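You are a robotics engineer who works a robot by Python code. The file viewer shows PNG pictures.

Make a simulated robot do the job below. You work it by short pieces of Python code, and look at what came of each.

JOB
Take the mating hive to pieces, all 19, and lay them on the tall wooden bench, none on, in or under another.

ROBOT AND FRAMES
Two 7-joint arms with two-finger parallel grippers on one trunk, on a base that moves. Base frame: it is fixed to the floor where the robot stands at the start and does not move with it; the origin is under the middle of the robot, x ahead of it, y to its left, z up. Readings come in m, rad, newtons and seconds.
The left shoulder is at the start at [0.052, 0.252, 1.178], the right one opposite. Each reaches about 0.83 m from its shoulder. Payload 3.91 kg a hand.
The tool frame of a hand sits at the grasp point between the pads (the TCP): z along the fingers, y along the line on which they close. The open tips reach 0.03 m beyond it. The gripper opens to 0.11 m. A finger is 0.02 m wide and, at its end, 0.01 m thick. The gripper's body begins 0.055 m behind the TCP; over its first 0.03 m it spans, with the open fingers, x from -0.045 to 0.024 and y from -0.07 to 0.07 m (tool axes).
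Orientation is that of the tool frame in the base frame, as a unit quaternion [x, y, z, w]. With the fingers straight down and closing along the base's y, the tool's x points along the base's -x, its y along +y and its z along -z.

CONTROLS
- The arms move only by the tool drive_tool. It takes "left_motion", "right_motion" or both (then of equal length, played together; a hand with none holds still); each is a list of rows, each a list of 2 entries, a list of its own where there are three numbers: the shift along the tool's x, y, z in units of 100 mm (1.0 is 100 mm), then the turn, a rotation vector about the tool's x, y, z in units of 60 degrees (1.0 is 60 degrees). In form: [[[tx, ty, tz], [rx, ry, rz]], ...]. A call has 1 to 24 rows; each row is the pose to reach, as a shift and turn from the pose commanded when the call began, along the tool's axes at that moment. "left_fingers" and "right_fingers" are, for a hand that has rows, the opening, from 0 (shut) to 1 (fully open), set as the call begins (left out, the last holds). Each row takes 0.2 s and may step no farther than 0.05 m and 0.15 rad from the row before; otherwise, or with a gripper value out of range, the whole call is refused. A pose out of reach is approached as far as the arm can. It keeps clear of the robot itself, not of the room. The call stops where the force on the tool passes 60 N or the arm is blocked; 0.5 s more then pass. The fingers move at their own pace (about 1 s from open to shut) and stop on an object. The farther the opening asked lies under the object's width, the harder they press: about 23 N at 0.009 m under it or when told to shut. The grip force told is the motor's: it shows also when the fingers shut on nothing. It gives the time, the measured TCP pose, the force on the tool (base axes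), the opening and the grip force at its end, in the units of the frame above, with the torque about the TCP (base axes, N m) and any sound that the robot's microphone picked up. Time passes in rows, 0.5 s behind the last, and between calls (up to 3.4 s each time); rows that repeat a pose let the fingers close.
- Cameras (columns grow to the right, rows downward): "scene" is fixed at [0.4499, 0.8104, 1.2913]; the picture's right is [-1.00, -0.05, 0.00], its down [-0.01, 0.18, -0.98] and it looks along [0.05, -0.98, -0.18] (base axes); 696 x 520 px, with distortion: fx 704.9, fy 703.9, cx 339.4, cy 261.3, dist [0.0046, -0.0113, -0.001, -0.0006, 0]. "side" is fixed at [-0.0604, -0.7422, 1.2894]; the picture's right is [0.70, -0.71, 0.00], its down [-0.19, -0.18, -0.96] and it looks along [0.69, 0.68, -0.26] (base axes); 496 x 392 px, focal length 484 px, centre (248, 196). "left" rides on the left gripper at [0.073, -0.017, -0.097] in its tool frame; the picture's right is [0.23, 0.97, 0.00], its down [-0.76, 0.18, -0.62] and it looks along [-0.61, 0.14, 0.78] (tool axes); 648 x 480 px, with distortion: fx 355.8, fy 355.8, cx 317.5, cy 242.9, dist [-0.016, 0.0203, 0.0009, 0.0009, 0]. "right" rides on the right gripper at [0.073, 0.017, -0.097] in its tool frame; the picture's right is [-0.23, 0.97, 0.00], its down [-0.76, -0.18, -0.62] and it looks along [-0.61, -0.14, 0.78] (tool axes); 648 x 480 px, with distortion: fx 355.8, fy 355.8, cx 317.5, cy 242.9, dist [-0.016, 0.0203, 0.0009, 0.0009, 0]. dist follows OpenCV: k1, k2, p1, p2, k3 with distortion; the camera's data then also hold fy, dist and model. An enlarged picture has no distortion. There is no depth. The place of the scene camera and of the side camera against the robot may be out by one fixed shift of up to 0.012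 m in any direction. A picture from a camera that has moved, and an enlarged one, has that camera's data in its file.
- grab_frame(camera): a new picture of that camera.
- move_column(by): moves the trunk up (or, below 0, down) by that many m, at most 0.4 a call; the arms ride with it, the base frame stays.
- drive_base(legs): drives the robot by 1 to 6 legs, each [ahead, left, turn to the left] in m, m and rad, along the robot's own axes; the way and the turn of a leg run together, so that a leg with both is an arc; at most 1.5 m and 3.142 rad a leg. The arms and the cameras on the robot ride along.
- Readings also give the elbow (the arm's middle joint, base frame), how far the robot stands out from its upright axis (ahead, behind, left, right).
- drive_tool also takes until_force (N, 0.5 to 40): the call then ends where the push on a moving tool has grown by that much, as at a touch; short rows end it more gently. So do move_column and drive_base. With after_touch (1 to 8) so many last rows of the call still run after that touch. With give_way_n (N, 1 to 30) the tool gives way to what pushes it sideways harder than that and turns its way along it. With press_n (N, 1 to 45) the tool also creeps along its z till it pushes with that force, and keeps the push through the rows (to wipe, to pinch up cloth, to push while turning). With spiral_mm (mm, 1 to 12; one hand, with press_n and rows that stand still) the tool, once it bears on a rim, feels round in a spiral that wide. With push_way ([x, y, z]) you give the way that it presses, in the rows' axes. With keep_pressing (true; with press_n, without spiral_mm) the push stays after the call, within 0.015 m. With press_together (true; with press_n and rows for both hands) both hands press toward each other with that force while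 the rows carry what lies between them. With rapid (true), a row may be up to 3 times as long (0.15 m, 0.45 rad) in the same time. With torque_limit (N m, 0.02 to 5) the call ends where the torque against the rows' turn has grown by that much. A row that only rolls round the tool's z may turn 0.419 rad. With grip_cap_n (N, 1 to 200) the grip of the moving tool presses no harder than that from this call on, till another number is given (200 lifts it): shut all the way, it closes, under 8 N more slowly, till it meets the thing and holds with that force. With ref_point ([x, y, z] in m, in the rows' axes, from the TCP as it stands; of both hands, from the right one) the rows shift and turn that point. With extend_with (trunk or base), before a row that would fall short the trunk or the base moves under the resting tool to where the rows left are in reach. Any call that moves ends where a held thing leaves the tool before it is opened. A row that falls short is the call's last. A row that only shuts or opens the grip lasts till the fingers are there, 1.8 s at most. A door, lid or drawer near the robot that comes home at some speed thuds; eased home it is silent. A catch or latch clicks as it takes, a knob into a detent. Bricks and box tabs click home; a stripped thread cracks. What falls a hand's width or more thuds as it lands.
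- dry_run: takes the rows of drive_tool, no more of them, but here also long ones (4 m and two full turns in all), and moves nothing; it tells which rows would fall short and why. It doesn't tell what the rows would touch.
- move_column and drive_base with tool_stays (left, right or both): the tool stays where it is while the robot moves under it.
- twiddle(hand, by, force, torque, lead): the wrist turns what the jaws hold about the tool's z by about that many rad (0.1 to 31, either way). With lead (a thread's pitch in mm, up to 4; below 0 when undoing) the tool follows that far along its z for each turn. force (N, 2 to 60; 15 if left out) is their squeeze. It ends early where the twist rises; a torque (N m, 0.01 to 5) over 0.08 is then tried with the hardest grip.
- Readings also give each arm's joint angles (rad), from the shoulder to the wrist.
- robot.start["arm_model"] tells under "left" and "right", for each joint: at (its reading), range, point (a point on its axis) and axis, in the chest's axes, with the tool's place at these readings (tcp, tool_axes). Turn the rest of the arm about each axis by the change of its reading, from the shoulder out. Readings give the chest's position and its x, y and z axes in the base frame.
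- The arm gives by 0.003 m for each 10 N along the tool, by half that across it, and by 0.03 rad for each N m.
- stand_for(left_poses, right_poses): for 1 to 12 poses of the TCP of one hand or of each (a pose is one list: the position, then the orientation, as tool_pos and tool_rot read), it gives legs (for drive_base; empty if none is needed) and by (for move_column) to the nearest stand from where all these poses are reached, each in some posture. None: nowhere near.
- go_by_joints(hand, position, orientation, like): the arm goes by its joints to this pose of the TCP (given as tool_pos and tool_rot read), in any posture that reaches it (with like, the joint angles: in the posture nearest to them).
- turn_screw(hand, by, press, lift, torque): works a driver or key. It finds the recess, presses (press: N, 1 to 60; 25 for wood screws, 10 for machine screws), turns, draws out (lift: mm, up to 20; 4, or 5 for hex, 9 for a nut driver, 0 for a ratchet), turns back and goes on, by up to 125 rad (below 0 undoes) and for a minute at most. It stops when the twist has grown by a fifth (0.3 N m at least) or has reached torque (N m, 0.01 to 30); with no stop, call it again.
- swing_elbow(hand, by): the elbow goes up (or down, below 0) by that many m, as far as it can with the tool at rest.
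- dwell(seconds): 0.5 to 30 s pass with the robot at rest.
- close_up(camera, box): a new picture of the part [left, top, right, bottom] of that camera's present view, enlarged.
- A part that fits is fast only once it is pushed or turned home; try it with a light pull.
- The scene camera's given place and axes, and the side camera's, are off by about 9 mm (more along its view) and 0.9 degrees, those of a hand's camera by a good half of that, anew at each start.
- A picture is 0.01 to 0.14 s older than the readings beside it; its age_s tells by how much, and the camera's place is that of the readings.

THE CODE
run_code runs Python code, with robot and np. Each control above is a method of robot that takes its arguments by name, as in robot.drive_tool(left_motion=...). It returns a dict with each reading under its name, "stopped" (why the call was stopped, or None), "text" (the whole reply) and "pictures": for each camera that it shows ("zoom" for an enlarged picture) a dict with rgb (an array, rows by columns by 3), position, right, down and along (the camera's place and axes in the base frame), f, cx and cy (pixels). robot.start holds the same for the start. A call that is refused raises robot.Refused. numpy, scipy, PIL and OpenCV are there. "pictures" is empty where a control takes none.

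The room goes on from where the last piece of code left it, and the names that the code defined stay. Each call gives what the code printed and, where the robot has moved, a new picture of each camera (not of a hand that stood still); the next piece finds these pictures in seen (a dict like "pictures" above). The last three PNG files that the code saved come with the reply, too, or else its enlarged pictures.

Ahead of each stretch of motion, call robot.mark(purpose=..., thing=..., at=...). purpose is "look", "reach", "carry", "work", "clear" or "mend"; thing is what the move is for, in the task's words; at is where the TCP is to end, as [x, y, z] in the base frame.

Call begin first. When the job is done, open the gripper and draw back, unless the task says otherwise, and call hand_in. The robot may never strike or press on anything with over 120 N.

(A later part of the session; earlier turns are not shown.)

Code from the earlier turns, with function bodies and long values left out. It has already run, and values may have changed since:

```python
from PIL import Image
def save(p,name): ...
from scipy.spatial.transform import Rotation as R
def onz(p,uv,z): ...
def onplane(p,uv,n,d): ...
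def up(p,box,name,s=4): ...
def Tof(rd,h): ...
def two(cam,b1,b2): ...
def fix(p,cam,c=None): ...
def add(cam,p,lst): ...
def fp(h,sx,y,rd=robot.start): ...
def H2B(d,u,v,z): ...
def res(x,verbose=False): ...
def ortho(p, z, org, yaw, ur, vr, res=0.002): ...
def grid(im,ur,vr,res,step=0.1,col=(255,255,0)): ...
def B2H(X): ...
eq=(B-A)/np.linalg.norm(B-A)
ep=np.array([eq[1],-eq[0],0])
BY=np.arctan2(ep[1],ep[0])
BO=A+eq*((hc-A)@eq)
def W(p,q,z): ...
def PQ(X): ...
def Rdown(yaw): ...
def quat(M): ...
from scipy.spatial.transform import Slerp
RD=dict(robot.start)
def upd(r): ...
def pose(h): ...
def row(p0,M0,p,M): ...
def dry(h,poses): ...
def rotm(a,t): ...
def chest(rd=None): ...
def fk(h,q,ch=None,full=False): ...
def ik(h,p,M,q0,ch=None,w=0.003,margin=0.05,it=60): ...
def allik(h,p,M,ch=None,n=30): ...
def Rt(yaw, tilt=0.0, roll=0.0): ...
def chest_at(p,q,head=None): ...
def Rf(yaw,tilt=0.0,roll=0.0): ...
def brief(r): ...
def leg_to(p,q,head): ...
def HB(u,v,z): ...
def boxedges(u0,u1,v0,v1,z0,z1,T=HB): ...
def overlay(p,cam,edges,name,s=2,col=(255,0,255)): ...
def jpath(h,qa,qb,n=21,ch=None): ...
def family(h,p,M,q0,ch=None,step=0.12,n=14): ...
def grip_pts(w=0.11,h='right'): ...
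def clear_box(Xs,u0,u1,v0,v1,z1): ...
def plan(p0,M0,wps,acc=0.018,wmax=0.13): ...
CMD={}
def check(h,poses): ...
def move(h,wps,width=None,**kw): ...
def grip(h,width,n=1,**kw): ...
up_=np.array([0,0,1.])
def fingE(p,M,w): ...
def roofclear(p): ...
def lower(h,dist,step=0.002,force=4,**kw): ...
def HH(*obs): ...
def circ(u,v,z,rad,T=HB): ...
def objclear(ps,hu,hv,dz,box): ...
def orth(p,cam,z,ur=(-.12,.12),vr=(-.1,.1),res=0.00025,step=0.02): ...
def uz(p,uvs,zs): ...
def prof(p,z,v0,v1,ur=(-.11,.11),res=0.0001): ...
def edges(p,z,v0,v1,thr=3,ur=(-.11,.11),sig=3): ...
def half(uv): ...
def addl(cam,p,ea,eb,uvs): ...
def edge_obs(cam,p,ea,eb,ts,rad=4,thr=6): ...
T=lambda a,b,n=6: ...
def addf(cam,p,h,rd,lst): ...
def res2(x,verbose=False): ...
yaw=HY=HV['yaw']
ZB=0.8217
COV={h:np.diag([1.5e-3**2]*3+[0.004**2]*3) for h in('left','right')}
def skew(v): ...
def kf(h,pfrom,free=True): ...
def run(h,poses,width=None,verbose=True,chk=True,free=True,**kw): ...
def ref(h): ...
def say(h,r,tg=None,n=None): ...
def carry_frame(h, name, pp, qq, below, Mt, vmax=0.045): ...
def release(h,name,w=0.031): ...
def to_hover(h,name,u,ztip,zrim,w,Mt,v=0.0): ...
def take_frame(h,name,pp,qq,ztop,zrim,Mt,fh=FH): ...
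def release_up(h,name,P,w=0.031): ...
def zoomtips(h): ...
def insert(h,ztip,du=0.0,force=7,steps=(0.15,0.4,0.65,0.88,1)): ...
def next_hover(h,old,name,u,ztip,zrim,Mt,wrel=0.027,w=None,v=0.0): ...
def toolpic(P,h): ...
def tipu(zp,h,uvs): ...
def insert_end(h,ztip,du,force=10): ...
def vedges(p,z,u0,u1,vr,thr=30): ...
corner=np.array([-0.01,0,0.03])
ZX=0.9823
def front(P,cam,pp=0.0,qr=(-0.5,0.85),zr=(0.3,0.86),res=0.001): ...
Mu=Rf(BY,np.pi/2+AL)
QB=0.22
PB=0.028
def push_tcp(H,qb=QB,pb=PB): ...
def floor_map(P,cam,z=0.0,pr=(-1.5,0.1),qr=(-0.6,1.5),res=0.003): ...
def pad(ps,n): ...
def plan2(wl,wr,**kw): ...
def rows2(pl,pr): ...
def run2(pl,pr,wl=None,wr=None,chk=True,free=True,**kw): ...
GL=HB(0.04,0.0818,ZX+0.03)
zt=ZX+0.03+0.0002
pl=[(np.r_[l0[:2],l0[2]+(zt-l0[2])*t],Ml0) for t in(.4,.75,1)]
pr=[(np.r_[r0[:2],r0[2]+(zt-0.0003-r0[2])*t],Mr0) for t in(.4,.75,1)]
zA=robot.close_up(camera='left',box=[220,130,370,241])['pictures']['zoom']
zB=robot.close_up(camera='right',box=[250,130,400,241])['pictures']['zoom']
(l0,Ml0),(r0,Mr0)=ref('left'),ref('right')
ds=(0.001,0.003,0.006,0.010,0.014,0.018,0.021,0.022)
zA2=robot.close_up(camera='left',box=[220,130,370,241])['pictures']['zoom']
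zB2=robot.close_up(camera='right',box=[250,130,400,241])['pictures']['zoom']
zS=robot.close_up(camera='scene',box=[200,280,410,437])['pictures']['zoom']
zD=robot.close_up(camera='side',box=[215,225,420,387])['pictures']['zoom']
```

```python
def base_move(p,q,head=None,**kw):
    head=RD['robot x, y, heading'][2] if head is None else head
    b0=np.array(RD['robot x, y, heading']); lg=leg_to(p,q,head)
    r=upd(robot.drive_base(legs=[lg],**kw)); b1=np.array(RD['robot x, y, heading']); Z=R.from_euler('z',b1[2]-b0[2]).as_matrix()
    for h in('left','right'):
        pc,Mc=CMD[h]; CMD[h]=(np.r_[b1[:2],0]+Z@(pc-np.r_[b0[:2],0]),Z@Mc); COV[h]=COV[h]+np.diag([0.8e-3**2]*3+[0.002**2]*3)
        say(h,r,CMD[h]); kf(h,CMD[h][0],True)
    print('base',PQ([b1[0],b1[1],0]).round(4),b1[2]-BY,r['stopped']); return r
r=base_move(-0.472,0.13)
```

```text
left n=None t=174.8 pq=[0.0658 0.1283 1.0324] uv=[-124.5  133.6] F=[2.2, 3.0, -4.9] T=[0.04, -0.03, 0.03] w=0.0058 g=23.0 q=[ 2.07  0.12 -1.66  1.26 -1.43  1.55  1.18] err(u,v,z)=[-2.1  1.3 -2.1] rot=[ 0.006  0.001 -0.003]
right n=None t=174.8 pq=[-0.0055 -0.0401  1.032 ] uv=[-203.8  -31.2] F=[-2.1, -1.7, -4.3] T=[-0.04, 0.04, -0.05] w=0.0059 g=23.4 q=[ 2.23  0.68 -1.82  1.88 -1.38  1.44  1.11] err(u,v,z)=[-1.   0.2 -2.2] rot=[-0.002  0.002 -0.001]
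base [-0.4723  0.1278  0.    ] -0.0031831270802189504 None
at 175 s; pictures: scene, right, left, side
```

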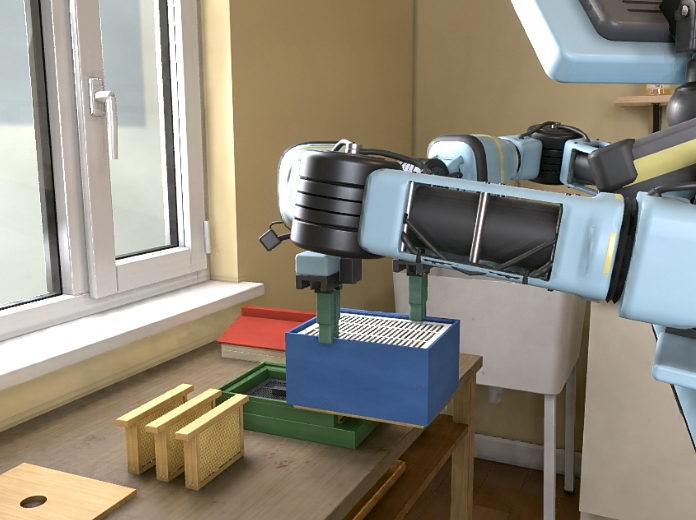

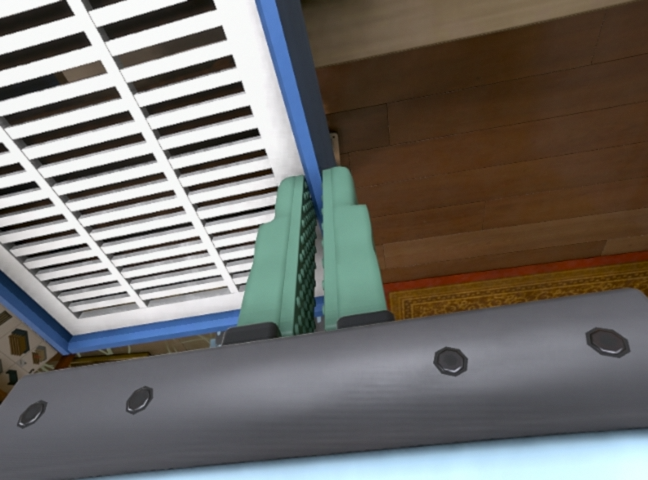

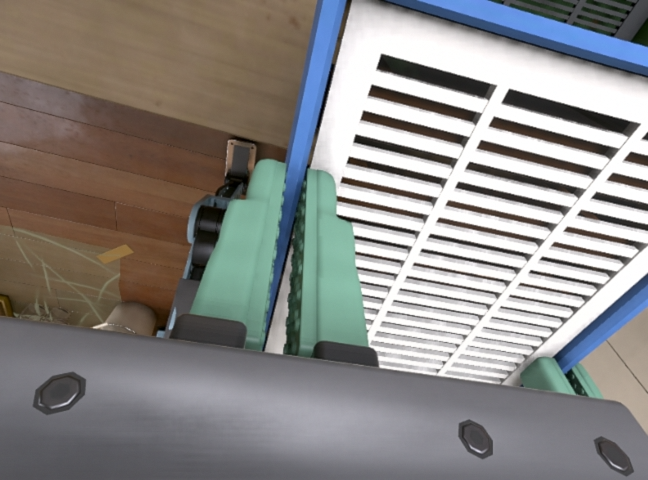

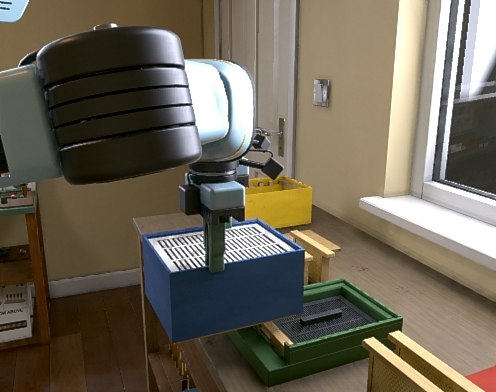

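```python
(l0,Ml0),(r0,Mr0)=ref('left'),ref('right'); c0=(l0+r0)/2; print(PQ(c0))
Z=R.from_euler('z',BY-HY).as_matrix()
c1=W(PB+0.001,QB,0); c1[2]=c0[2]; zdown=1.0128-(0.8734-ZB)
cp=plan(c0,np.eye(3),[(c1,Z,0.025,(0.015,0.02)),(np.r_[c1[:2],zdown+0.005],Z,0.015)],acc=0.007)
pl=[(c+M@(l0-c0),M@Ml0) for c,M in cp]; pr=[(c+M@(r0-c0),M@Mr0) for c,M in cp]
print(len(cp),np.array([PQ(c) for c,M in cp]).round(3)[::2])
robot.mark(purpose='carry',thing='lower (blue) box, to overhang the bench edge',at=list(pl[-1][0]-up_*0.005))
r=run2(pl,pr,free=False)
if not r['stopped']:
    (l0,Ml0),(r0,Mr0)=ref('left'),ref('right'); ds=np.arange(1,8)*0.0015
    r=run2([(l0-up_*d,Ml0) for d in ds],[(r0-up_*d,Mr0) for d in ds],free=False,chk=False,until_force=4)
```

```text
[0.031  0.0437 1.0333]
14 [[0.031 0.051 1.033]
 [0.031 0.082 1.033]
 [0.03  0.129 1.033]
 [0.03  0.175 1.033]
 [0.029 0.217 1.027]
 [0.029 0.22  0.998]
 [0.029 0.22  0.972]]
left n=14 t=178.0 pq=[0.0683 0.3017 0.9653] uv=[-113.9  306.7] F=[0.0, 0.5, -4.4] T=[-0.04, -0.04, 0.08] w=0.0058 g=23.0 q=[ 1.96  0.57 -1.7   1.55 -1.55  1.46  0.98] err(u,v,z)=[-0.6 -0.5 -0.9] rot=[0.004 0.    0.001]
right n=14 t=178.0 pq=[-0.0117  0.1381  0.9651] uv=[-201.5  147.1] F=[-1.3, -1.3, -4.7] T=[0.04, 0.06, 0.01] w=0.0059 g=22.8 q=[ 2.06  0.18 -1.83  1.6  -1.44  1.34  1.38] err(u,v,z)=[-0.8  0.3 -0.9] rot=[ 0.002  0.007 -0.   ]
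left n=7 t=179.6 pq=[0.0688 0.3036 0.9619] uv=[-113.2  308.7] F=[2.0, 2.1, -3.7] T=[-0.03, -0.04, 0.0] w=0.0058 g=22.9 q=[ 1.96  0.57 -1.71  1.55 -1.56  1.45  0.98] err(u,v,z)=[0.  1.5 6.2] rot=[ 0.006 -0.     0.001] STOP: stopped in row 6 (right hand): the force on the tool changed by as much as was asked; the 
right n=7 t=179.6 pq=[-0.0107  0.1384  0.9604] uv=[-200.5  147.4] F=[-1.6, -0.3, -2.1] T=[0.06, -0.01, -0.04] w=0.0059 g=23.2 q=[ 2.06  0.17 -1.83  1.6  -1.45  1.33  1.39] err(u,v,z)=[0.1 0.5 4.9] rot=[ 0.001  0.003 -0.   ] STOP: stopped in row 6 (right hand): the force on the tool changed by as much as was asked; the
at 180 s; pictures: scene, right, left, side
```

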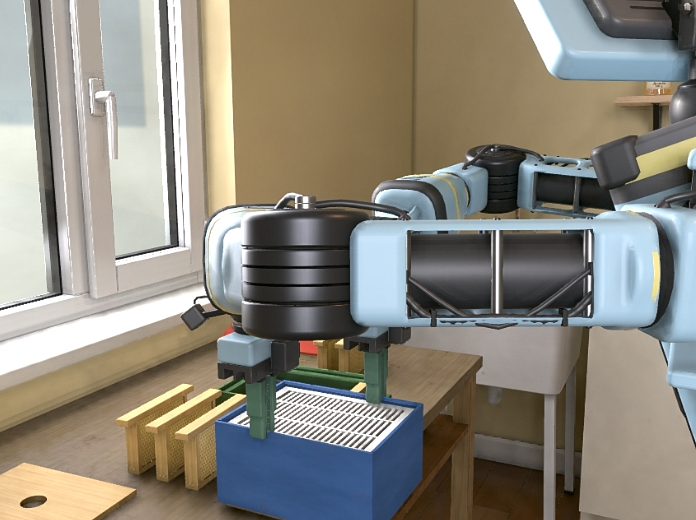

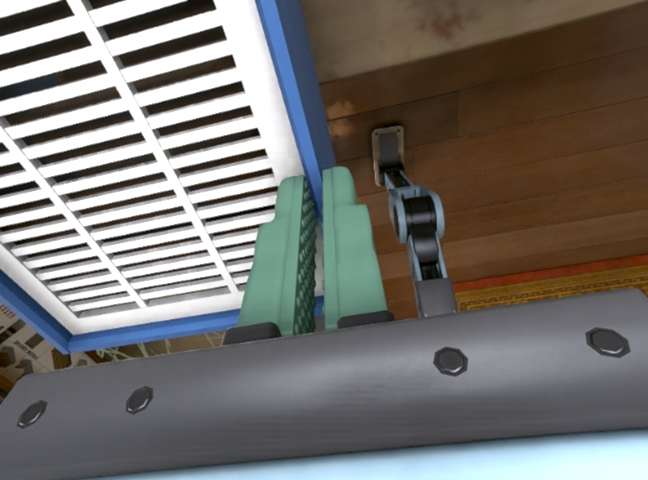

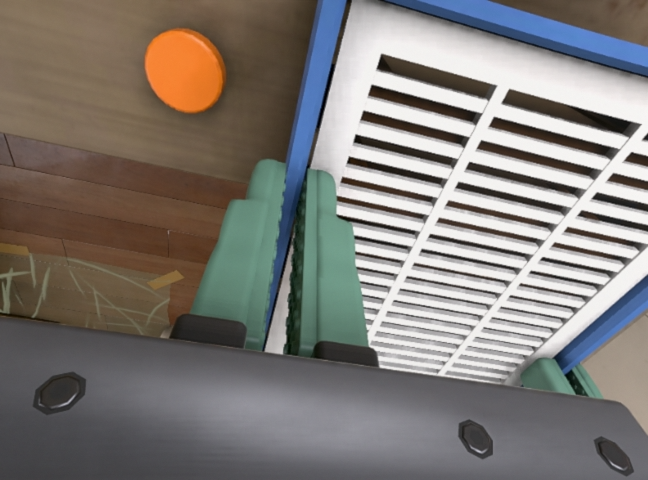

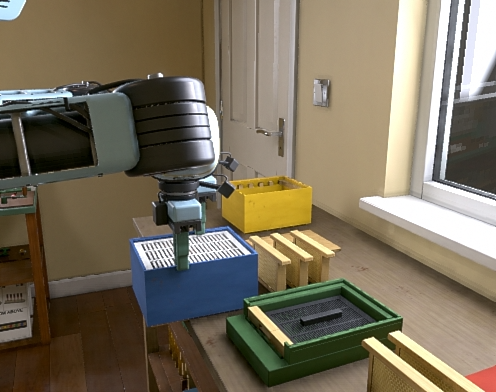

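```python
cL,cR_=fix(seen['left'],'left'),fix(seen['right'],'right')
print('edge',[PQ(onz(cL,uv,ZB)).round(4) for uv in [(5,134),(120,157),(235,180)]],[PQ(onz(cR_,uv,ZB)).round(4) for uv in [(325,82),(480,42),(620,7)]])
zr=ZB+0.1167
print('box corners',PQ(onz(cR_,(68,353),zr)).round(4))
zD=robot.close_up(camera='side',box=[115,210,275,337])['pictures']['zoom']; save(zD,'z1.png')
zS=robot.close_up(camera='scene',box=[205,350,435,520])['pictures']['zoom']; save(zS,'z2.png')
zD2_=robot.close_up(camera='side',box=[220,265,410,392])['pictures']['zoom']; save(zD2_,'z3.png')
```

```text
edge [array([0.0026, 0.4881, 0.8217]), array([0.0032, 0.4174, 0.8217]), array([0.0037, 0.3396, 0.8217])] [array([0.0014, 0.131 , 0.8217]), array([0.0022, 0.0383, 0.8217]), array([ 0.0015, -0.0343,  0.8217])]
box corners [-0.0776  0.3017  0.9384]
at 180 s; pictures: z1.png, z2.png, z3.png
```

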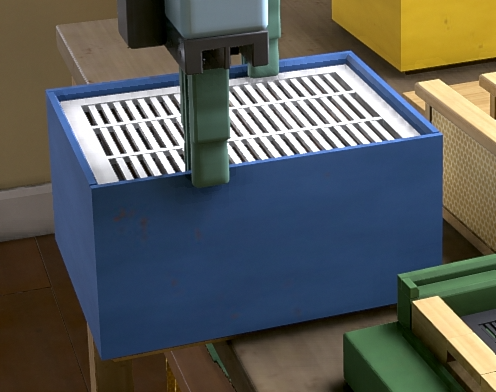

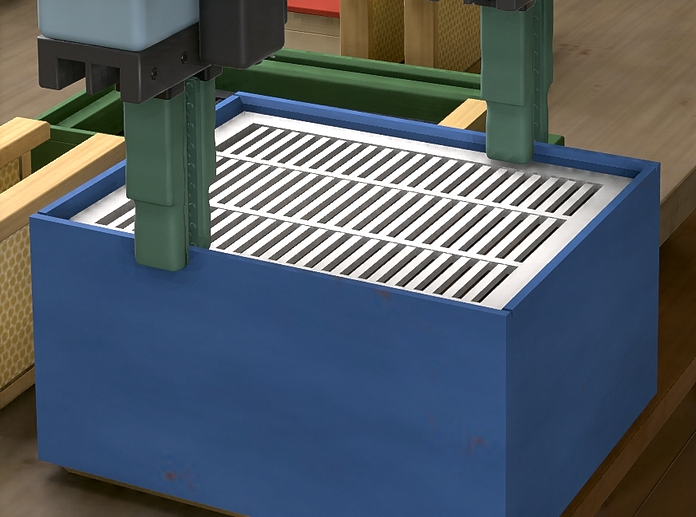

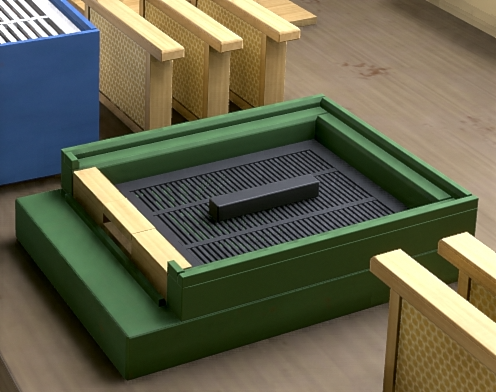

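```python
qa=np.array(RD['left_joint angles'])
qs,e=ik('left',W(0.03,0.33,1.03),Rf(BY,0.1),qa); print(qs,e)
A_=W(-0.16,0.28,0.97)
for q0 in ([0.6,0.4,-1.0,1.6,0.5,1.6,2.1],):
    fam=family('left',A_,Mu,q0)
    for qq in fam[::2]:
        dev,sink,P=jpath('left',qs,qq); print(qq.round(2),PQ(fk('left',qq,None,True)[2][3]).round(2),round(dev,2),round(sink,2))
qb,e=ik('left',A_,Mu,[0.6,0.4,-1.0,1.6,0.5,1.6,2.1]); print(qb,e)
for t in np.linspace(0,1,11):
    p,M,pts,_=fk('left',qs+(qb-qs)*t,None,True); z=M[:,2]; x=M[:,0]
    print(PQ(p).round(2),'z',np.round([z@ep,z@eq,z[2]],2),'x',np.round([x@ep,x@eq,x[2]],2),'wrist',PQ(pts[5]).round(2),'elbow',PQ(pts[3]).round(2))
```

```text
[ 2.082   0.7481 -1.6686  1.8378 -1.5584  1.4971  1.0919] 1.4670236105889068e-05
[ 0.96  0.59 -1.73  1.73  0.89  1.96  1.81] [-0.26  0.54  0.94] 0.09 0.01
[ 0.85  0.6  -1.59  1.73  0.84  1.88  1.87] [-0.28  0.55  0.93] 0.09 0.01
[ 0.73  0.59 -1.43  1.73  0.78  1.81  1.95] [-0.31  0.55  0.92] 0.09 0.01
[ 0.61  0.57 -1.27  1.73  0.71  1.73  2.03] [-0.34  0.54  0.9 ] 0.09 0.01
[ 0.5   0.53 -1.11  1.73  0.63  1.66  2.12] [-0.37  0.53  0.89] 0.1 0.01
[ 0.39  0.47 -0.96  1.73  0.55  1.6   2.22] [-0.4   0.51  0.88] 0.11 0.01
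[ 0.3   0.4  -0.82  1.73  0.45  1.54  2.32] [-0.42  0.5   0.87] 0.12 0.01
[ 0.21  0.32 -0.68  1.73  0.35  1.49  2.44] [-0.45  0.47  0.87] 0.13 0.01
[ 0.14  0.23 -0.56  1.73  0.24  1.46  2.56] [-0.47  0.44  0.86] 0.15 0.01
[ 0.09  0.12 -0.44  1.73  0.13  1.43  2.68] [-0.49  0.41  0.86] 0.16 0.0
[ 0.04  0.01 -0.33  1.73  0.01  1.42  2.81] [-0.5   0.38  0.87] 0.18 0.0
[ 0.01 -0.1  -0.22  1.73 -0.11  1.43  2.94] [-0.51  0.34  0.87] 0.19 0.0
[ 0.4427  0.5044 -1.0373  1.7341  0.589   1.6291  2.1696] 0.00011461757852277248
[0.03 0.33 1.03] z [ 0.1 -0.  -1. ] x [1.  0.  0.1] wrist [0.01 0.33 1.22] elbow [-0.16  0.59  1.22]
[-0.03  0.3   0.99] z [-0.22 -0.13 -0.97] x [ 0.97  0.09 -0.23] wrist [0.01 0.32 1.17] elbow [-0.15  0.58  1.18]
[-0.09  0.26  0.96] z [-0.51 -0.25 -0.83] x [ 0.82  0.14 -0.55] wrist [0.01 0.31 1.12] elbow [-0.15  0.57  1.14]
[-0.14  0.24  0.96] z [-0.74 -0.34 -0.58] x [ 0.57  0.15 -0.81] wrist [-0.    0.3   1.07] elbow [-0.16  0.57  1.1 ]
[-0.18  0.22  0.97] z [-0.87 -0.41 -0.27] x [ 0.23  0.13 -0.96] wrist [-0.02  0.3   1.02] elbow [-0.17  0.56  1.05]
[-0.21  0.21  0.99] z [-0.89 -0.44  0.08] x [-0.13  0.09 -0.99] wrist [-0.04  0.29  0.98] elbow [-0.19  0.56  1.02]
[-0.22  0.2   1.01] z [-0.8  -0.43  0.42] x [-0.48  0.04 -0.88] wrist [-0.06  0.29  0.93] elbow [-0.22  0.55  0.98]
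[-0.21  0.21  1.02] z [-0.6  -0.38  0.71] x [-0.76 -0.01 -0.65] wrist [-0.1   0.28  0.89] elbow [-0.25  0.54  0.95]
[-0.19  0.23  1.02] z [-0.32 -0.29  0.9 ] x [-0.94 -0.03 -0.34] wrist [-0.13  0.28  0.85] elbow [-0.29  0.54  0.92]
[-0.17  0.25  1.01] z [-0.   -0.16  0.99] x [-1.   -0.03 -0.01] wrist [-0.17  0.28  0.82] elbow [-0.34  0.53  0.9 ]
[-0.16  0.28  0.97] z [ 0.31 -0.    0.95] x [-0.95 -0.    0.31] wrist [-0.22  0.28  0.79] elbow [-0.38  0.52  0.89]
at 180 s; pictures: none, as the robot has not moved
```

```python
c=fix(seen['scene'],'scene'); d=fix(seen['side'],'side')
for n,uv,dq in [('head',(553,78),0.15),('head',(515,0),0.15),('bumper',(592,158),0.13),('torso',(660,340),0.12),('torso',(696,440),0.12)]:
    print(n,PQ(onplane(c,uv,eq,eq@W(0,0.128+dq,0))).round(3))
def sd_box(X,lo,hi):
    d=np.maximum(np.maximum(np.array(lo)-X,X-np.array(hi)),0); return np.linalg.norm(d,axis=-1)
def PQs(X): X=np.array(X)-BO; return np.stack([X@ep,X@eq,X[...,2]],-1)
OB={'bench':([0,-0.47,0.0],[0.6,0.81,0.822]),'blue':([-0.08,0.135,0.82],[0.137,0.305,0.94]),'framesL':([0.18,0.14,0.82],[0.32,0.31,0.91]),'yellow':([0.26,0.53,0.82],[0.48,0.72,0.94]),'plug':([0.045,0.345,0.82],[0.095,0.395,0.842])}
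def armpts(h,q,ch=None,w=0.05):
    p,M,pts,_=fk(h,q,ch,True); G=grip_pts(w,h)@M.T+p
    hand=np.array([p+M@np.array([0,0,-s]) for s in(0.11,0.15,0.19)]); fore=np.linspace(pts[3],pts[5],6); upper=np.linspace(pts[1],pts[3],5)[2:]
    return np.vstack([G,hand,fore,upper]),np.r_[np.zeros(len(G)),[0.05]*3,[0.075]+[0.055]*5,[0.06]*3],len(G)+3
def clearance(h,q,ch=None,obs=None,dz=0.0):
    X,rad,n=armpts(h,q,ch); Xp=PQs(X); out={k:(sd_box(Xp,*b)-rad).min() for k,b in (OB if obs is None else obs).items()}
    cp,cR=chest() if ch is None else ch; Xc=(X[:n]-cp)@cR
    out['torso']=(sd_box(Xc,[-0.15,-0.17,-0.5],[0.13,0.17,0.05])-rad[:n]).min()
    out['shoulder']=(sd_box(Xc,[-0.1,-0.33,-0.11],[0.12,0.33,0.09])-rad[:n]).min()
    out['head']=(sd_box(Xc,[-0.1,-0.18,0.12],[0.17,0.18,0.42])-rad[:n]).min()
    return out
def pathclear(h,qa,qb,ch=None,n=15):
    cs=[clearance(h,qa+(qb-qa)*t,ch) for t in np.linspace(0,1,n)]; return {k:round(float(min(c[k] for c in cs)),3) for k in cs[0]}
for Ps,ts in [((0.0,0.40,1.05),0.2),((-0.05,0.48,1.05),0.4),((-0.08,0.55,1.0),0.5),((0.05,0.36,1.12),0.2)]:
  qs,e=ik('left',W(*Ps),Rf(BY,ts),qa)
  for Pa in [(-0.14,0.34,1.05),(-0.12,0.45,1.0),(-0.08,0.42,1.15),(-0.12,0.55,1.05)]:
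    for br,q0 in((1,[0.6,0.4,-1.0,1.8,0.5,1.4,2.1]),(2,[0.8,0.5,-1.3,1.8,-2.4,-1.5,-1.0])):
        qb,e2=ik('left',W(*Pa),Mu,q0)
        if e2>1e-3: continue
        dev,sink,P=jpath('left',qs,qb,11); cl=pathclear('left',qs,qb,n=11); k=min(cl,key=cl.get)
        if cl[k]>0.03 and dev<0.19 and sink<0.045: print(Ps,ts,Pa,br,qb.round(2),round(dev,2),round(sink,3),k,cl[k])
```

```text
head [-0.251  0.278  1.342]
head [-0.213  0.278  1.416]
bumper [-0.288  0.258  1.267]
torso [-0.36   0.248  1.09 ]
torso [-0.399  0.248  0.992]
(0.0, 0.4, 1.05) 0.2 (-0.12, 0.45, 1.0) 1 [ 0.4   0.87 -0.82  1.79  0.84  1.72  2.45] 0.17 0.008 blue 0.031
(0.0, 0.4, 1.05) 0.2 (-0.08, 0.42, 1.15) 2 [ 0.79  1.04 -0.99  2.14 -1.99 -1.51 -0.97] 0.17 0.021 blue 0.05
(0.0, 0.4, 1.05) 0.2 (-0.12, 0.55, 1.05) 2 [ 0.62  1.24 -1.09  1.85 -2.   -1.95 -0.62] 0.12 0.037 blue 0.038
(-0.05, 0.48, 1.05) 0.4 (-0.12, 0.45, 1.0) 1 [ 0.4   0.87 -0.82  1.79  0.84  1.72  2.45] 0.16 0.013 blue 0.051
(-0.05, 0.48, 1.05) 0.4 (-0.08, 0.42, 1.15) 2 [ 0.79  1.04 -0.99  2.14 -1.99 -1.51 -0.97] 0.17 0.007 blue 0.077
(-0.05, 0.48, 1.05) 0.4 (-0.12, 0.55, 1.05) 2 [ 0.62  1.24 -1.09  1.85 -2.   -1.95 -0.62] 0.14 0.016 blue 0.092
(-0.08, 0.55, 1.0) 0.5 (-0.12, 0.45, 1.0) 2 [ 0.64  0.96 -1.16  1.79 -2.19 -1.87 -0.81] 0.16 0.003 blue 0.04
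(-0.08, 0.55, 1.0) 0.5 (-0.08, 0.42, 1.15) 2 [ 0.79  1.04 -0.99  2.14 -1.99 -1.51 -0.97] 0.13 0.0 blue 0.077
(-0.08, 0.55, 1.0) 0.5 (-0.12, 0.55, 1.05) 2 [ 0.62  1.24 -1.09  1.85 -2.   -1.95 -0.62] 0.16 0.001 blue 0.114
(0.05, 0.36, 1.12) 0.2 (-0.12, 0.55, 1.05) 1 [ 0.31  1.14 -0.67  1.85  1.05  1.81  2.6 ] 0.18 0.009 blue 0.072
(0.05, 0.36, 1.12) 0.2 (-0.12, 0.55, 1.05) 2 [ 0.62  1.24 -1.09  1.85 -2.   -1.95 -0.62] 0.13 0.004 blue 0.07
at 180 s; pictures: none, as the robot has not moved
```

```python
ZP=ZB+(0.9823-0.8734); print('plate top',ZP)
(l0,Ml0),(r0,Mr0)=ref('left'),ref('right')
robot.mark(purpose='clear',thing='lower (blue) box',at=list(W(-0.05,0.48,1.05)))
r=run2([(l0,Ml0)],[(r0,Mr0)],wl=0.024,wr=0.024,chk=False,free=False)
Mdr=Rf(BY,0.35); Pdr=W(0.045,QB,ZP+0.035)-Mdr@corner
pl,pr=plan2([(l0+up_*0.04,Ml0,0.02,(0.015,0.03)),(W(-0.05,0.48,1.05),Rf(BY,0.4),0.04)],[(r0+up_*0.04,Mr0,0.02,(0.015,0.02)),(Pdr,Mdr,0.025)])
robot.mark(purpose='reach',thing='queen excluder',at=list(Pdr))
r=run2(pl,pr)
qs=np.array(RD['left_joint angles'])
for Pa in [(-0.14,0.42,1.02),(-0.14,0.46,1.02),(-0.15,0.42,1.06),(-0.13,0.5,1.04)]:
    qb,e2=ik('left',W(*Pa),Mu,[0.8,0.7,-1.3,1.8,-2.3,-1.5,-1.0]); dev,sink,P=jpath('left',qs,qb,11)
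    print(Pa,qb.round(2),round(e2,4),round(dev,2),round(sink,3),pathclear('left',qs,qb))
```

```text
plate top 0.9306
left n=1 t=180.7 pq=[0.0679 0.3029 0.9616] uv=[-114.2  308. ] F=[0.4, -0.7, -0.5] T=[0.0, -0.01, 0.01] w=0.0236 g=0.1 q=[ 1.95  0.57 -1.71  1.55 -1.56  1.45  0.98] err(u,v,z)=[-0.9  0.8 -0.3] rot=[ 0.004  0.    -0.001] | left_mean force: [0.37, 0.98, -1.16]
right n=1 t=180.7 pq=[-0.0128  0.1401  0.9617] uv=[-202.5  149.2] F=[-0.2, -0.1, 0.2] T=[0.04, -0.04, 0.03] w=0.0237 g=0.0 q=[ 2.06  0.17 -1.83  1.6  -1.45  1.33  1.39] err(u,v,z)=[-1.9  2.3  1.3] rot=[ 0.001  0.003 -0.   ] | right_mean force: [-0.53, -0.2, -0.44]
left n=9 t=183.0 pq=[-0.0488  0.479   1.0496] uv=[-222.4  489.4] F=[0.1, -0.5, -0.3] T=[0.03, 0.04, -0.01] w=0.0236 g=0.0 q=[ 2.14  1.39 -1.65  2.31 -1.79  1.4   0.94] err(u,v,z)=[ 1.2 -1.1 -0.4] rot=[ 0.005 -0.003 -0.003]
right n=9 t=183.0 pq=[0.0436 0.2225 0.9983] uv=[-142.3  228.8] F=[-0.8, 0.4, -0.2] T=[0.04, 0.04, 0.0] w=0.0237 g=0.0 q=[ 2.14 -0.07 -1.85  1.4  -1.68  1.28  1.5 ] err(u,v,z)=[-0.4  2.5  1.1] rot=[0.001 0.    0.   ]
(-0.14, 0.42, 1.02) [ 0.66  0.98 -1.21  1.93 -2.22 -1.82 -0.94] 0.0 0.19 0.0 {'bench': 0.112, 'blue': 0.014, 'framesL': 0.153, 'yellow': 0.26, 'plug': 0.144, 'torso': 0.162, 'shoulder': 0.123, 'head': 0.153}
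(-0.14, 0.46, 1.02) [ 0.64  1.06 -1.19  1.91 -2.17 -1.89 -0.86] 0.0 0.18 0.0 {'bench': 0.112, 'blue': 0.036, 'framesL': 0.153, 'yellow': 0.257, 'plug': 0.147, 'torso': 0.192, 'shoulder': 0.123, 'head': 0.153}
(-0.15, 0.42, 1.06) [ 0.66  1.05 -1.18  2.09 -2.2  -1.77 -1.01] 0.0 0.19 0.024 {'bench': 0.142, 'blue': 0.046, 'framesL': 0.169, 'yellow': 0.267, 'plug': 0.151, 'torso': 0.146, 'shoulder': 0.105, 'head': 0.153}
(-0.13, 0.5, 1.04) [ 0.66  1.17 -1.17  1.92 -2.09 -1.91 -0.77] 0.0002 0.16 0.01 {'bench': 0.117, 'blue': 0.068, 'framesL': 0.16, 'yellow': 0.248, 'plug': 0.154, 'torso': 0.203, 'shoulder': 0.123, 'head': 0.153}
at 183 s; pictures: scene, right, left, side
```

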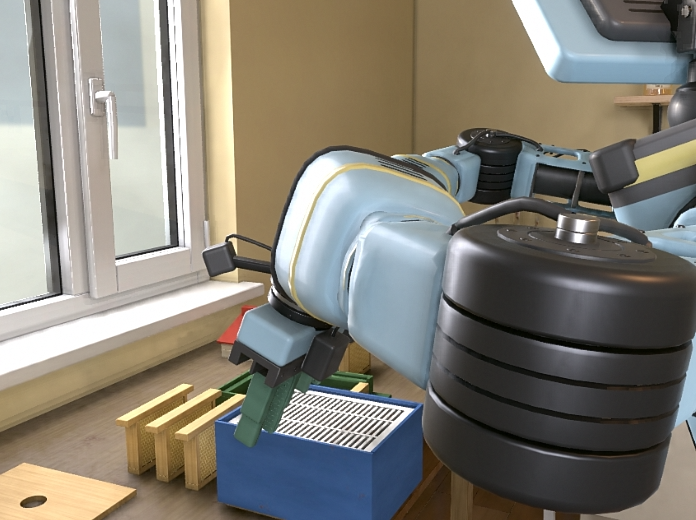

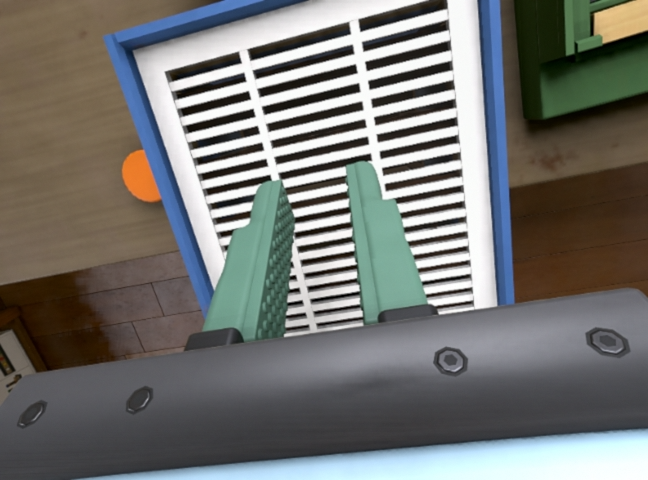

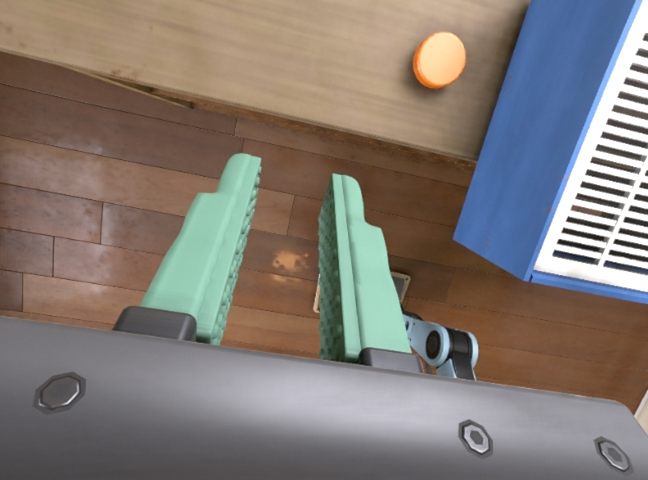

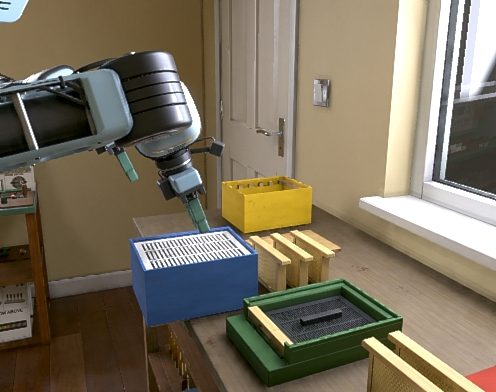

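```python
OB['righthand']=([-0.06,0.14,0.96],[0.14,0.30,1.25])
M55=Rf(BY,np.pi/2+np.radians(52))
for Pa in [(-0.11,0.50,1.03),(-0.11,0.54,1.03)]:
    qb,e2=ik('left',W(*Pa),M55,[0.8,0.9,-1.3,1.8,-2.2,-1.5,-1.0]); dev,sink,P=jpath('left',qs,qb,11)
    print(Pa,qb.round(2),round(e2,4),round(dev,2),round(sink,3),pathclear('left',qs,qb))
Pa=(-0.11,0.52,1.03); qb,e2=ik('left',W(*Pa),M55,[0.8,0.9,-1.3,1.8,-2.2,-1.5,-1.0]); cl=pathclear('left',qs,qb); print(cl)
robot.mark(purpose='reach',thing='near frame of the lower box, from below, to raise the queen excluder',at=list(push_tcp(0.0146)))
if min(cl.values())>0.05:
    try:
        r=upd(robot.go_by_joints(hand='left',position=list(W(*Pa)),orientation=quat(M55),like=list(qb))); CMD['left']=(W(*Pa),M55); COV['left']=np.diag([0.5e-3**2]*3+[0.002**2]*3); say('left',r,CMD['left']); print(PQ(r['left_elbow']))
    except robot.Refused as ex: print('refused',ex)
```

```text
(-0.11, 0.5, 1.03) [ 0.63  1.27 -1.22  2.06 -1.86 -1.72 -0.78] 0.0 0.15 0.014 {'bench': 0.148, 'blue': 0.06, 'framesL': 0.167, 'yellow': 0.268, 'plug': 0.141, 'righthand': 0.0, 'torso': 0.203, 'shoulder': 0.122, 'head': 0.153}
(-0.11, 0.54, 1.03) [ 0.62  1.35 -1.22  2.01 -1.82 -1.77 -0.66] 0.0001 0.13 0.013 {'bench': 0.141, 'blue': 0.07, 'framesL': 0.167, 'yellow': 0.255, 'plug': 0.14, 'righthand': 0.019, 'torso': 0.203, 'shoulder': 0.123, 'head': 0.153}
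{'bench': 0.145, 'blue': 0.066, 'framesL': 0.167, 'yellow': 0.261, 'plug': 0.14, 'righthand': 0.008, 'torso': 0.203, 'shoulder': 0.123, 'head': 0.153}
at 183 s; pictures: none, as the robot has not moved
```

```python
def dense_grip(h,w):
    P=[[x,y,z] for x in(-.01,.01) for y in(-w/2-.014,w/2+.014) for z in np.linspace(-.055,.03,5)]
    P+=[[x,y,z] for x in(-.024,.024) for y in np.linspace(-.07,.07,6) for z in(-.055,-.08,-.105)]
    P+=[[-.052,y,z] for y in(-.035,.035) for z in(-.065,-.105)]
    P+=[[0.073+dx,(0.017 if h=='right' else -0.017)+dy,-0.097+dz] for dx in(-.02,.02) for dy in(-.02,.02) for dz in(-.02,.02)]
    return np.array(P)
def cloud(h,q,w=0.03):
    p,M,pts,_=fk(h,q,None,True); G=dense_grip(h,w)@M.T+p
    L=np.vstack([[p-M[:,2]*s for s in(.13,.16,.19)],np.linspace(pts[3],pts[5],6)])
    return np.vstack([G,L]),np.r_[np.zeros(len(G)),[.055]*len(L)]
XR,rR=cloud('right',RD['right_joint angles'])
OB.pop('righthand')
def handdist(qa,qb):
    o=[]
    for t in np.linspace(0,1,21):
        X,r_=cloud('left',qa+(qb-qa)*t); o.append((np.linalg.norm(X[:,None]-XR[None],axis=2)-r_[:,None]-rR[None]).min())
    return round(min(o),3)
for Pa in [(-0.11,0.52,1.03),(-0.11,0.58,1.02),(-0.08,0.6,1.0),(-0.06,0.62,1.02),(-0.06,0.56,0.98)]:
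  for q0 in ([0.8,0.9,-1.3,1.8,-2.2,-1.5,-1.0],[0.4,0.7,-0.8,1.8,-2.4,-1.4,-0.8]):
    qb,e2=ik('left',W(*Pa),M55,q0); dev,sink,P=jpath('left',qs,qb,11); cl=pathclear('left',qs,qb)
    print(Pa,qb.round(2),round(e2,4),round(dev,2),round(sink,3),handdist(qs,qb),cl['blue'],cl['bench'])
```

```text
(-0.11, 0.52, 1.03) [ 0.63  1.31 -1.21  2.04 -1.84 -1.75 -0.72] 0.0 0.14 0.013 0.022 0.066 0.145
(-0.11, 0.52, 1.03) [ 0.09  1.16 -0.54  2.04 -1.97 -1.52 -0.64] 0.0001 0.16 0.009 0.009 0.064 0.143
(-0.11, 0.58, 1.02) [ 0.62  1.38 -1.23  1.91 -1.79 -1.82 -0.53] 0.0 0.12 0.005 0.062 0.076 0.126
(-0.11, 0.58, 1.02) [ 0.04  1.26 -0.52  1.91 -1.9  -1.64 -0.48] 0.0 0.13 0.0 0.048 0.075 0.125
(-0.08, 0.6, 1.0) [ 0.66  1.31 -1.22  1.74 -1.76 -1.78 -0.43] 0.0002 0.13 0.0 0.073 0.083 0.104
(-0.08, 0.6, 1.0) [ 0.17  1.18 -0.55  1.74 -1.93 -1.57 -0.37] 0.0 0.14 0.0 0.055 0.084 0.103
(-0.06, 0.62, 1.02) [ 0.71  1.34 -1.19  1.72 -1.72 -1.73 -0.37] 0.0 0.13 0.0 0.08 0.092 0.11
(-0.06, 0.62, 1.02) [ 0.2   1.21 -0.52  1.72 -1.88 -1.53 -0.32] 0.0 0.14 0.0 0.064 0.093 0.107
(-0.06, 0.56, 0.98) [ 0.7   1.18 -1.22  1.71 -1.8  -1.73 -0.51] 0.0 0.15 0.0 0.057 0.076 0.084
(-0.06, 0.56, 0.98) [ 0.28  1.04 -0.61  1.71 -2.   -1.49 -0.42] 0.0001 0.16 0.0 0.038 0.076 0.082
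at 183 s; pictures: none, as the robot has not moved
```

```python
M45=Rf(BY,np.pi/2+np.radians(42)); Pa=(-0.09,0.59,1.01)
qb,e2=ik('left',W(*Pa),M45,[0.6,1.3,-1.15,1.85,-1.78,-1.7,-0.5]); cl=pathclear('left',qs,qb); hd=handdist(qs,qb); print(qb,cl,hd)
if min(cl.values())>0.05 and hd>0.05:
    try:
        r=upd(robot.go_by_joints(hand='left',position=list(W(*Pa)),orientation=quat(M45),like=list(qb))); CMD['left']=(W(*Pa),M45); COV['left']=np.diag([0.5e-3**2]*3+[0.002**2]*3); say('left',r,CMD['left']); print(PQ(r['left_elbow']))
    except robot.Refused as ex: print('refused',ex)
```

```text
[ 0.5584  1.4313 -1.1626  1.9349 -1.6847 -1.6728 -0.4966] {'bench': 0.116, 'blue': 0.073, 'framesL': 0.17, 'yellow': 0.222, 'plug': 0.131, 'torso': 0.203, 'shoulder': 0.123, 'head': 0.153} 0.069
refused it found no way there; nothing moved
at 183 s; pictures: scene, side
```

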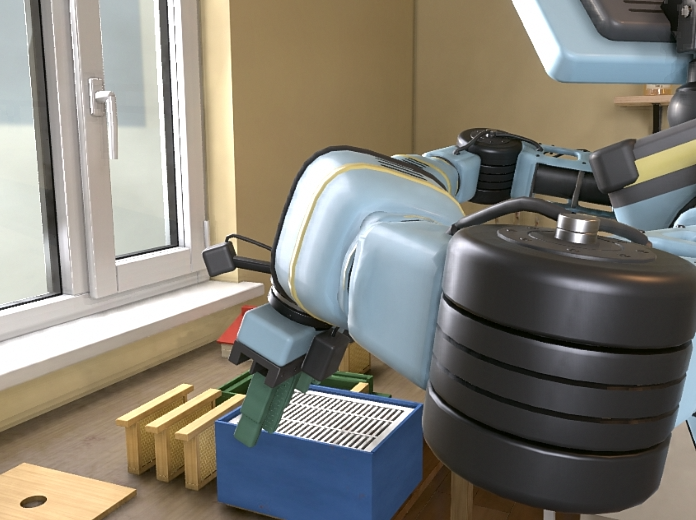

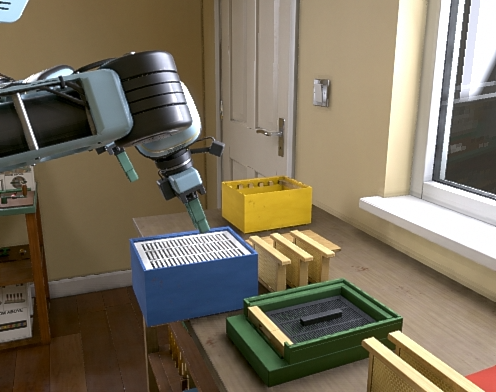

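```python
def fkposes(h,qa,qb,n=20): return [fk(h,qa+(qb-qa)*t) for t in np.linspace(0,1,n+1)[1:]]
print('A',dry('left',fkposes('left',qs,qb))['text'])
for Pa,al in [((-0.09,0.59,1.01),42),((-0.02,0.6,1.0),42),((-0.05,0.5,1.0),60),((-0.05,0.7,1.0),60)]:
    p0,M0=ref('left'); ps=[(p0+(W(*Pa)-p0)*t,Rf(BY,0.4+(np.pi/2+np.radians(al)-0.4)*t)) for t in np.linspace(0,1,17)[1:]]
    print('pitch',Pa,al,dry('left',ps)['text'])
qb1,e=ik('left',W(-0.09,0.59,1.01),M45,[0.5,1.2,-1.0,1.85,1.3,1.6,2.6]); print(qb1,pathclear('left',qs,qb1),jpath('left',qs,qb1)[:2])
print('B',dry('left',fkposes('left',qs,qb1))['text'])
```

```text
A every row is in reach
pitch (-0.09, 0.59, 1.01) 42 left hand would fall short: row 5, 6, 7, 8, 9, 10, 11, 12, 13, 14, 15, 16 (row 5: joint 4 at its end (1 is at the shoulder); short by 0.009 m and 0.157 rad; another posture of the arm reaches the last pose; with extend_with the robot looks for a place from which the rows are in reach)
pitch (-0.02, 0.6, 1.0) 42 every row is in reach
pitch (-0.05, 0.5, 1.0) 60 left hand would fall short: row 4, 5, 6, 7, 8, 9, 10, 11, 12, 13, 14, 15, 16 (row 4: joint 4 at its end (1 is at the shoulder); short by 0.003 m and 0.14 rad; another posture of the arm reaches the last pose; with extend_with the robot looks for a place from which the rows are in reach)
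pitch (-0.05, 0.7, 1.0) 60 every row is in reach
[ 0.4049  1.4195 -0.9918  1.935   1.4404  1.646   2.6482] {'bench': 0.153, 'blue': 0.11, 'framesL': 0.273, 'yellow': 0.301, 'plug': 0.191, 'torso': 0.097, 'shoulder': 0.072, 'head': 0.135} (np.float64(0.2125748897124906), np.float64(0.02073305431281669))
B left hand would fall short: row 14 (row 14: joint 4 at its end (1 is at the shoulder); short by 0.013 m and 3.368 rad; another posture of the arm reaches the last pose; with extend_with the robot looks for a place from which the rows are in reach)
at 183 s; pictures: scene, side
```

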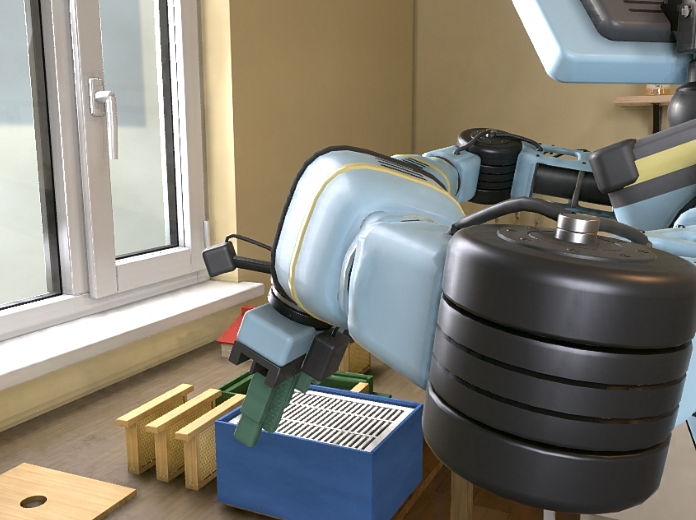

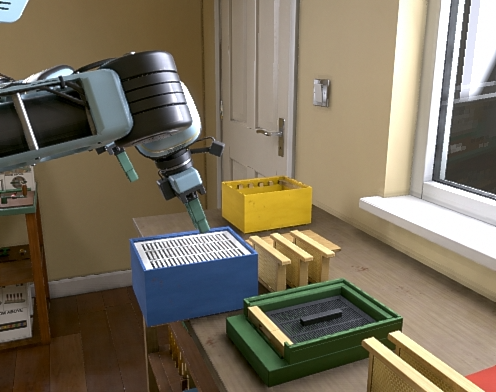

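```python
def lin(a,b,n):
    sl=Slerp([0,1],R.from_matrix(np.array([a[1],b[1]]))); return [(a[0]+(b[0]-a[0])*t,sl([t]).as_matrix()[0]) for t in np.linspace(0,1,n+1)[1:]]
def tail(a): 
    b=(push_tcp(-0.025)+up_*0.2,Mu); c_=(push_tcp(0.04)+up_*0.2,Mu); return lin(a,b,6)+lin(b,c_,1)
A=fkposes('left',qs,qb,16); print('A',dry('left',A+tail(A[-1]))['text'])
for Pa,al in [((-0.02,0.6,1.0),42),((-0.05,0.7,1.0),60),((0.0,0.56,1.0),30),((-0.03,0.62,0.97),30)]:
    p0,M0=ref('left'); ps=[(p0+(W(*Pa)-p0)*t,Rf(BY,0.4+(np.pi/2+np.radians(al)-0.4)*t)) for t in np.linspace(0,1,15)[1:]]
    print('pitch',Pa,al,dry('left',ps+tail(ps[-1]))['text'])
rot=R.from_matrix(np.array([ref('left')[1]]+[m for p,m in A])); print((rot[:-1].inv()*rot[1:]).magnitude().sum())
for p,M in A[::2]: z=M[:,2]; print(PQ(p).round(2),np.round([z@ep,z@eq,z[2]],2))
```

```text
A every row is in reach
pitch (-0.02, 0.6, 1.0) 42 every row is in reach
pitch (-0.05, 0.7, 1.0) 60 every row is in reach
pitch (0.0, 0.56, 1.0) 30 every row is in reach
pitch (-0.03, 0.62, 0.97) 30 every row is in reach
2.5172222534627573
[-0.04  0.46  1.03] [ 0.42 -0.15 -0.89]
[-0.01  0.42  1.01] [ 0.5  -0.42 -0.76]
[0.01 0.4  1.01] [ 0.58 -0.59 -0.55]
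[0.02 0.4  1.01] [ 0.68 -0.67 -0.3 ]
[0.02 0.42 1.01] [ 0.78 -0.63 -0.04]
[0.01 0.46 1.01] [ 0.84 -0.5   0.21]
[-0.01  0.51  1.01] [ 0.85 -0.31  0.42]
[-0.06  0.56  1.01] [ 0.8  -0.1   0.59]
at 183 s; pictures: scene, side
```

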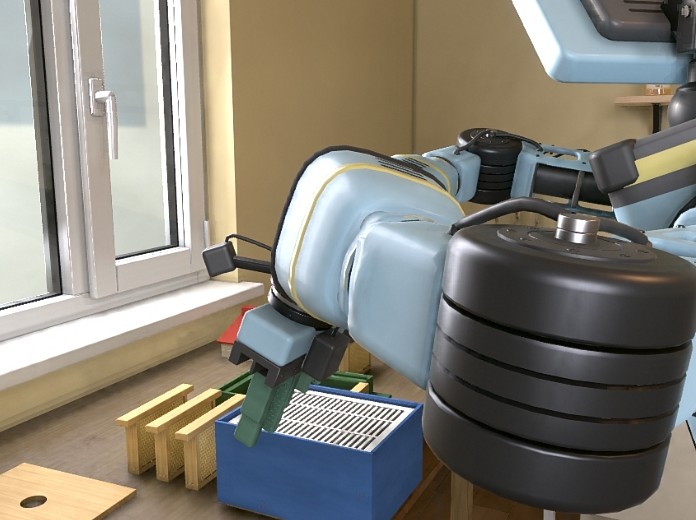

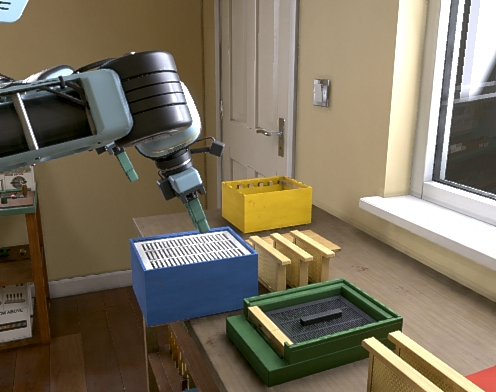

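```python
p0,M0=ref('left'); f0=fk('left',qs); 
n=22; s=np.linspace(0,1,n+1)[1:]; s=0.75*s+0.25*(0.5-0.5*np.cos(np.pi*s))
ps=[]
for t in s:
    p,M=fk('left',qs+(qb-qs)*t); dM=R.from_matrix(M0@f0[1].T).as_rotvec()
    ps.append((p+(p0-f0[0])*(1-t),R.from_rotvec(dM*(1-t)).as_matrix()@M))
rot=R.from_matrix(np.array([M0]+[m for p,m in ps])); print((rot[:-1].inv()*rot[1:]).magnitude().max(),np.linalg.norm(np.diff([p0]+[p for p,m in ps],axis=0),axis=1).max())
robot.mark(purpose='reach',thing='near frame of the lower box, from below, to raise the queen excluder',at=list(push_tcp(0.0146)))
r=run('left',ps,width=0.05); print(PQ(r['left_elbow']))
```

```text
0.12481985900309893 0.024409784920745106
left n=22 t=188.3 pq=[-0.0876  0.5922  1.0101] uv=[-255.7  604.3] F=[0.8, 0.2, 0.7] T=[-0.01, 0.0, 0.0] w=0.0497 g=0.0 q=[ 0.33  1.41 -0.91  1.93 -1.71 -1.62 -0.49] err(u,v,z)=[2.5 2.1 0.1] rot=[0.004 0.002 0.003]
[-0.4051  0.709   1.1112]
at 188 s; pictures: scene, left, side
```

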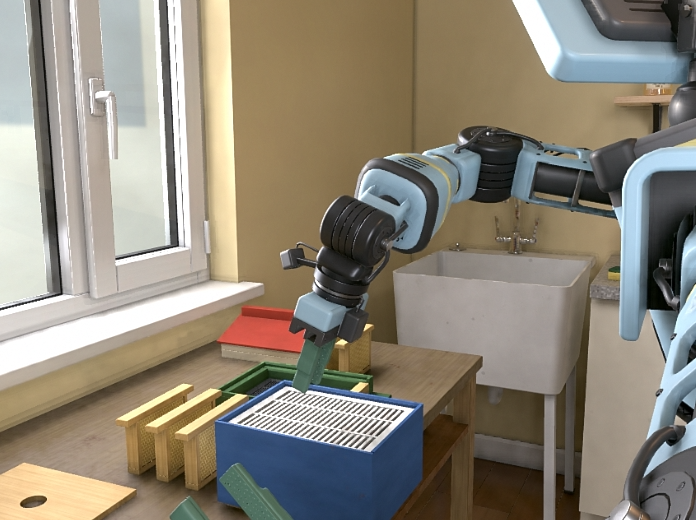

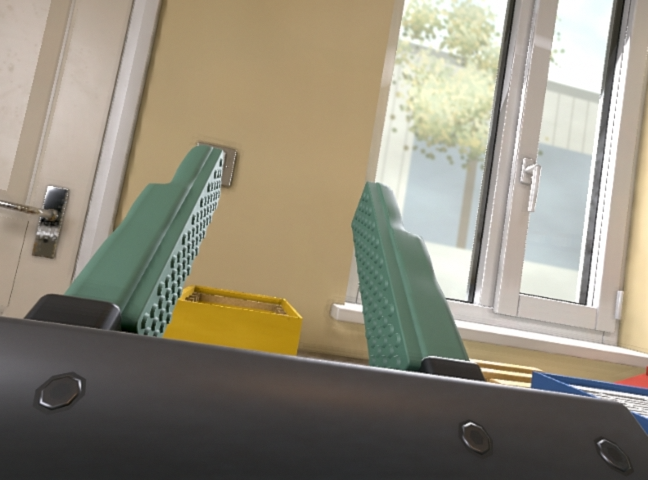

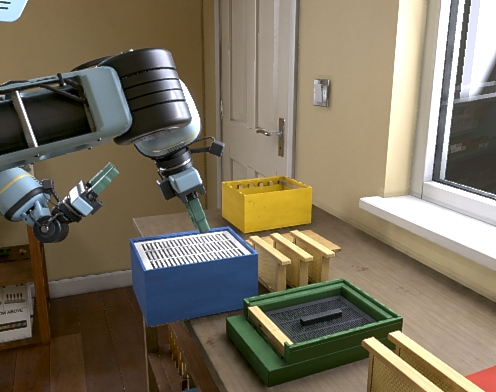

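```python
a=ref('left')
for dz in (0.0,0.05,0.1,0.15):
    b=(push_tcp(-0.025)+up_*dz,Mu); c_=(push_tcp(0.04)+up_*dz,Mu)
    print(dz,dry('left',lin(a,b,10)+lin(b,c_,2))['text'])
```

```text
0.0 left hand would fall short: row 9, 10, 11, 12 (row 9: joint 5, 6 at its end (1 is at the shoulder); short by 0.034 m and 0.035 rad; the last pose is in reach with the trunk moved by -0.05 m; with extend_with the robot looks for a place from which the rows are in reach)
0.05 left hand would fall short: row 10 (row 10: joint 5, 6 at its end (1 is at the shoulder); short by 0.032 m and 0.035 rad; another posture of the arm reaches the last pose; with extend_with the robot looks for a place from which the rows are in reach)
0.1 every row is in reach
0.15 every row is in reach
at 188 s; pictures: scene, side
```

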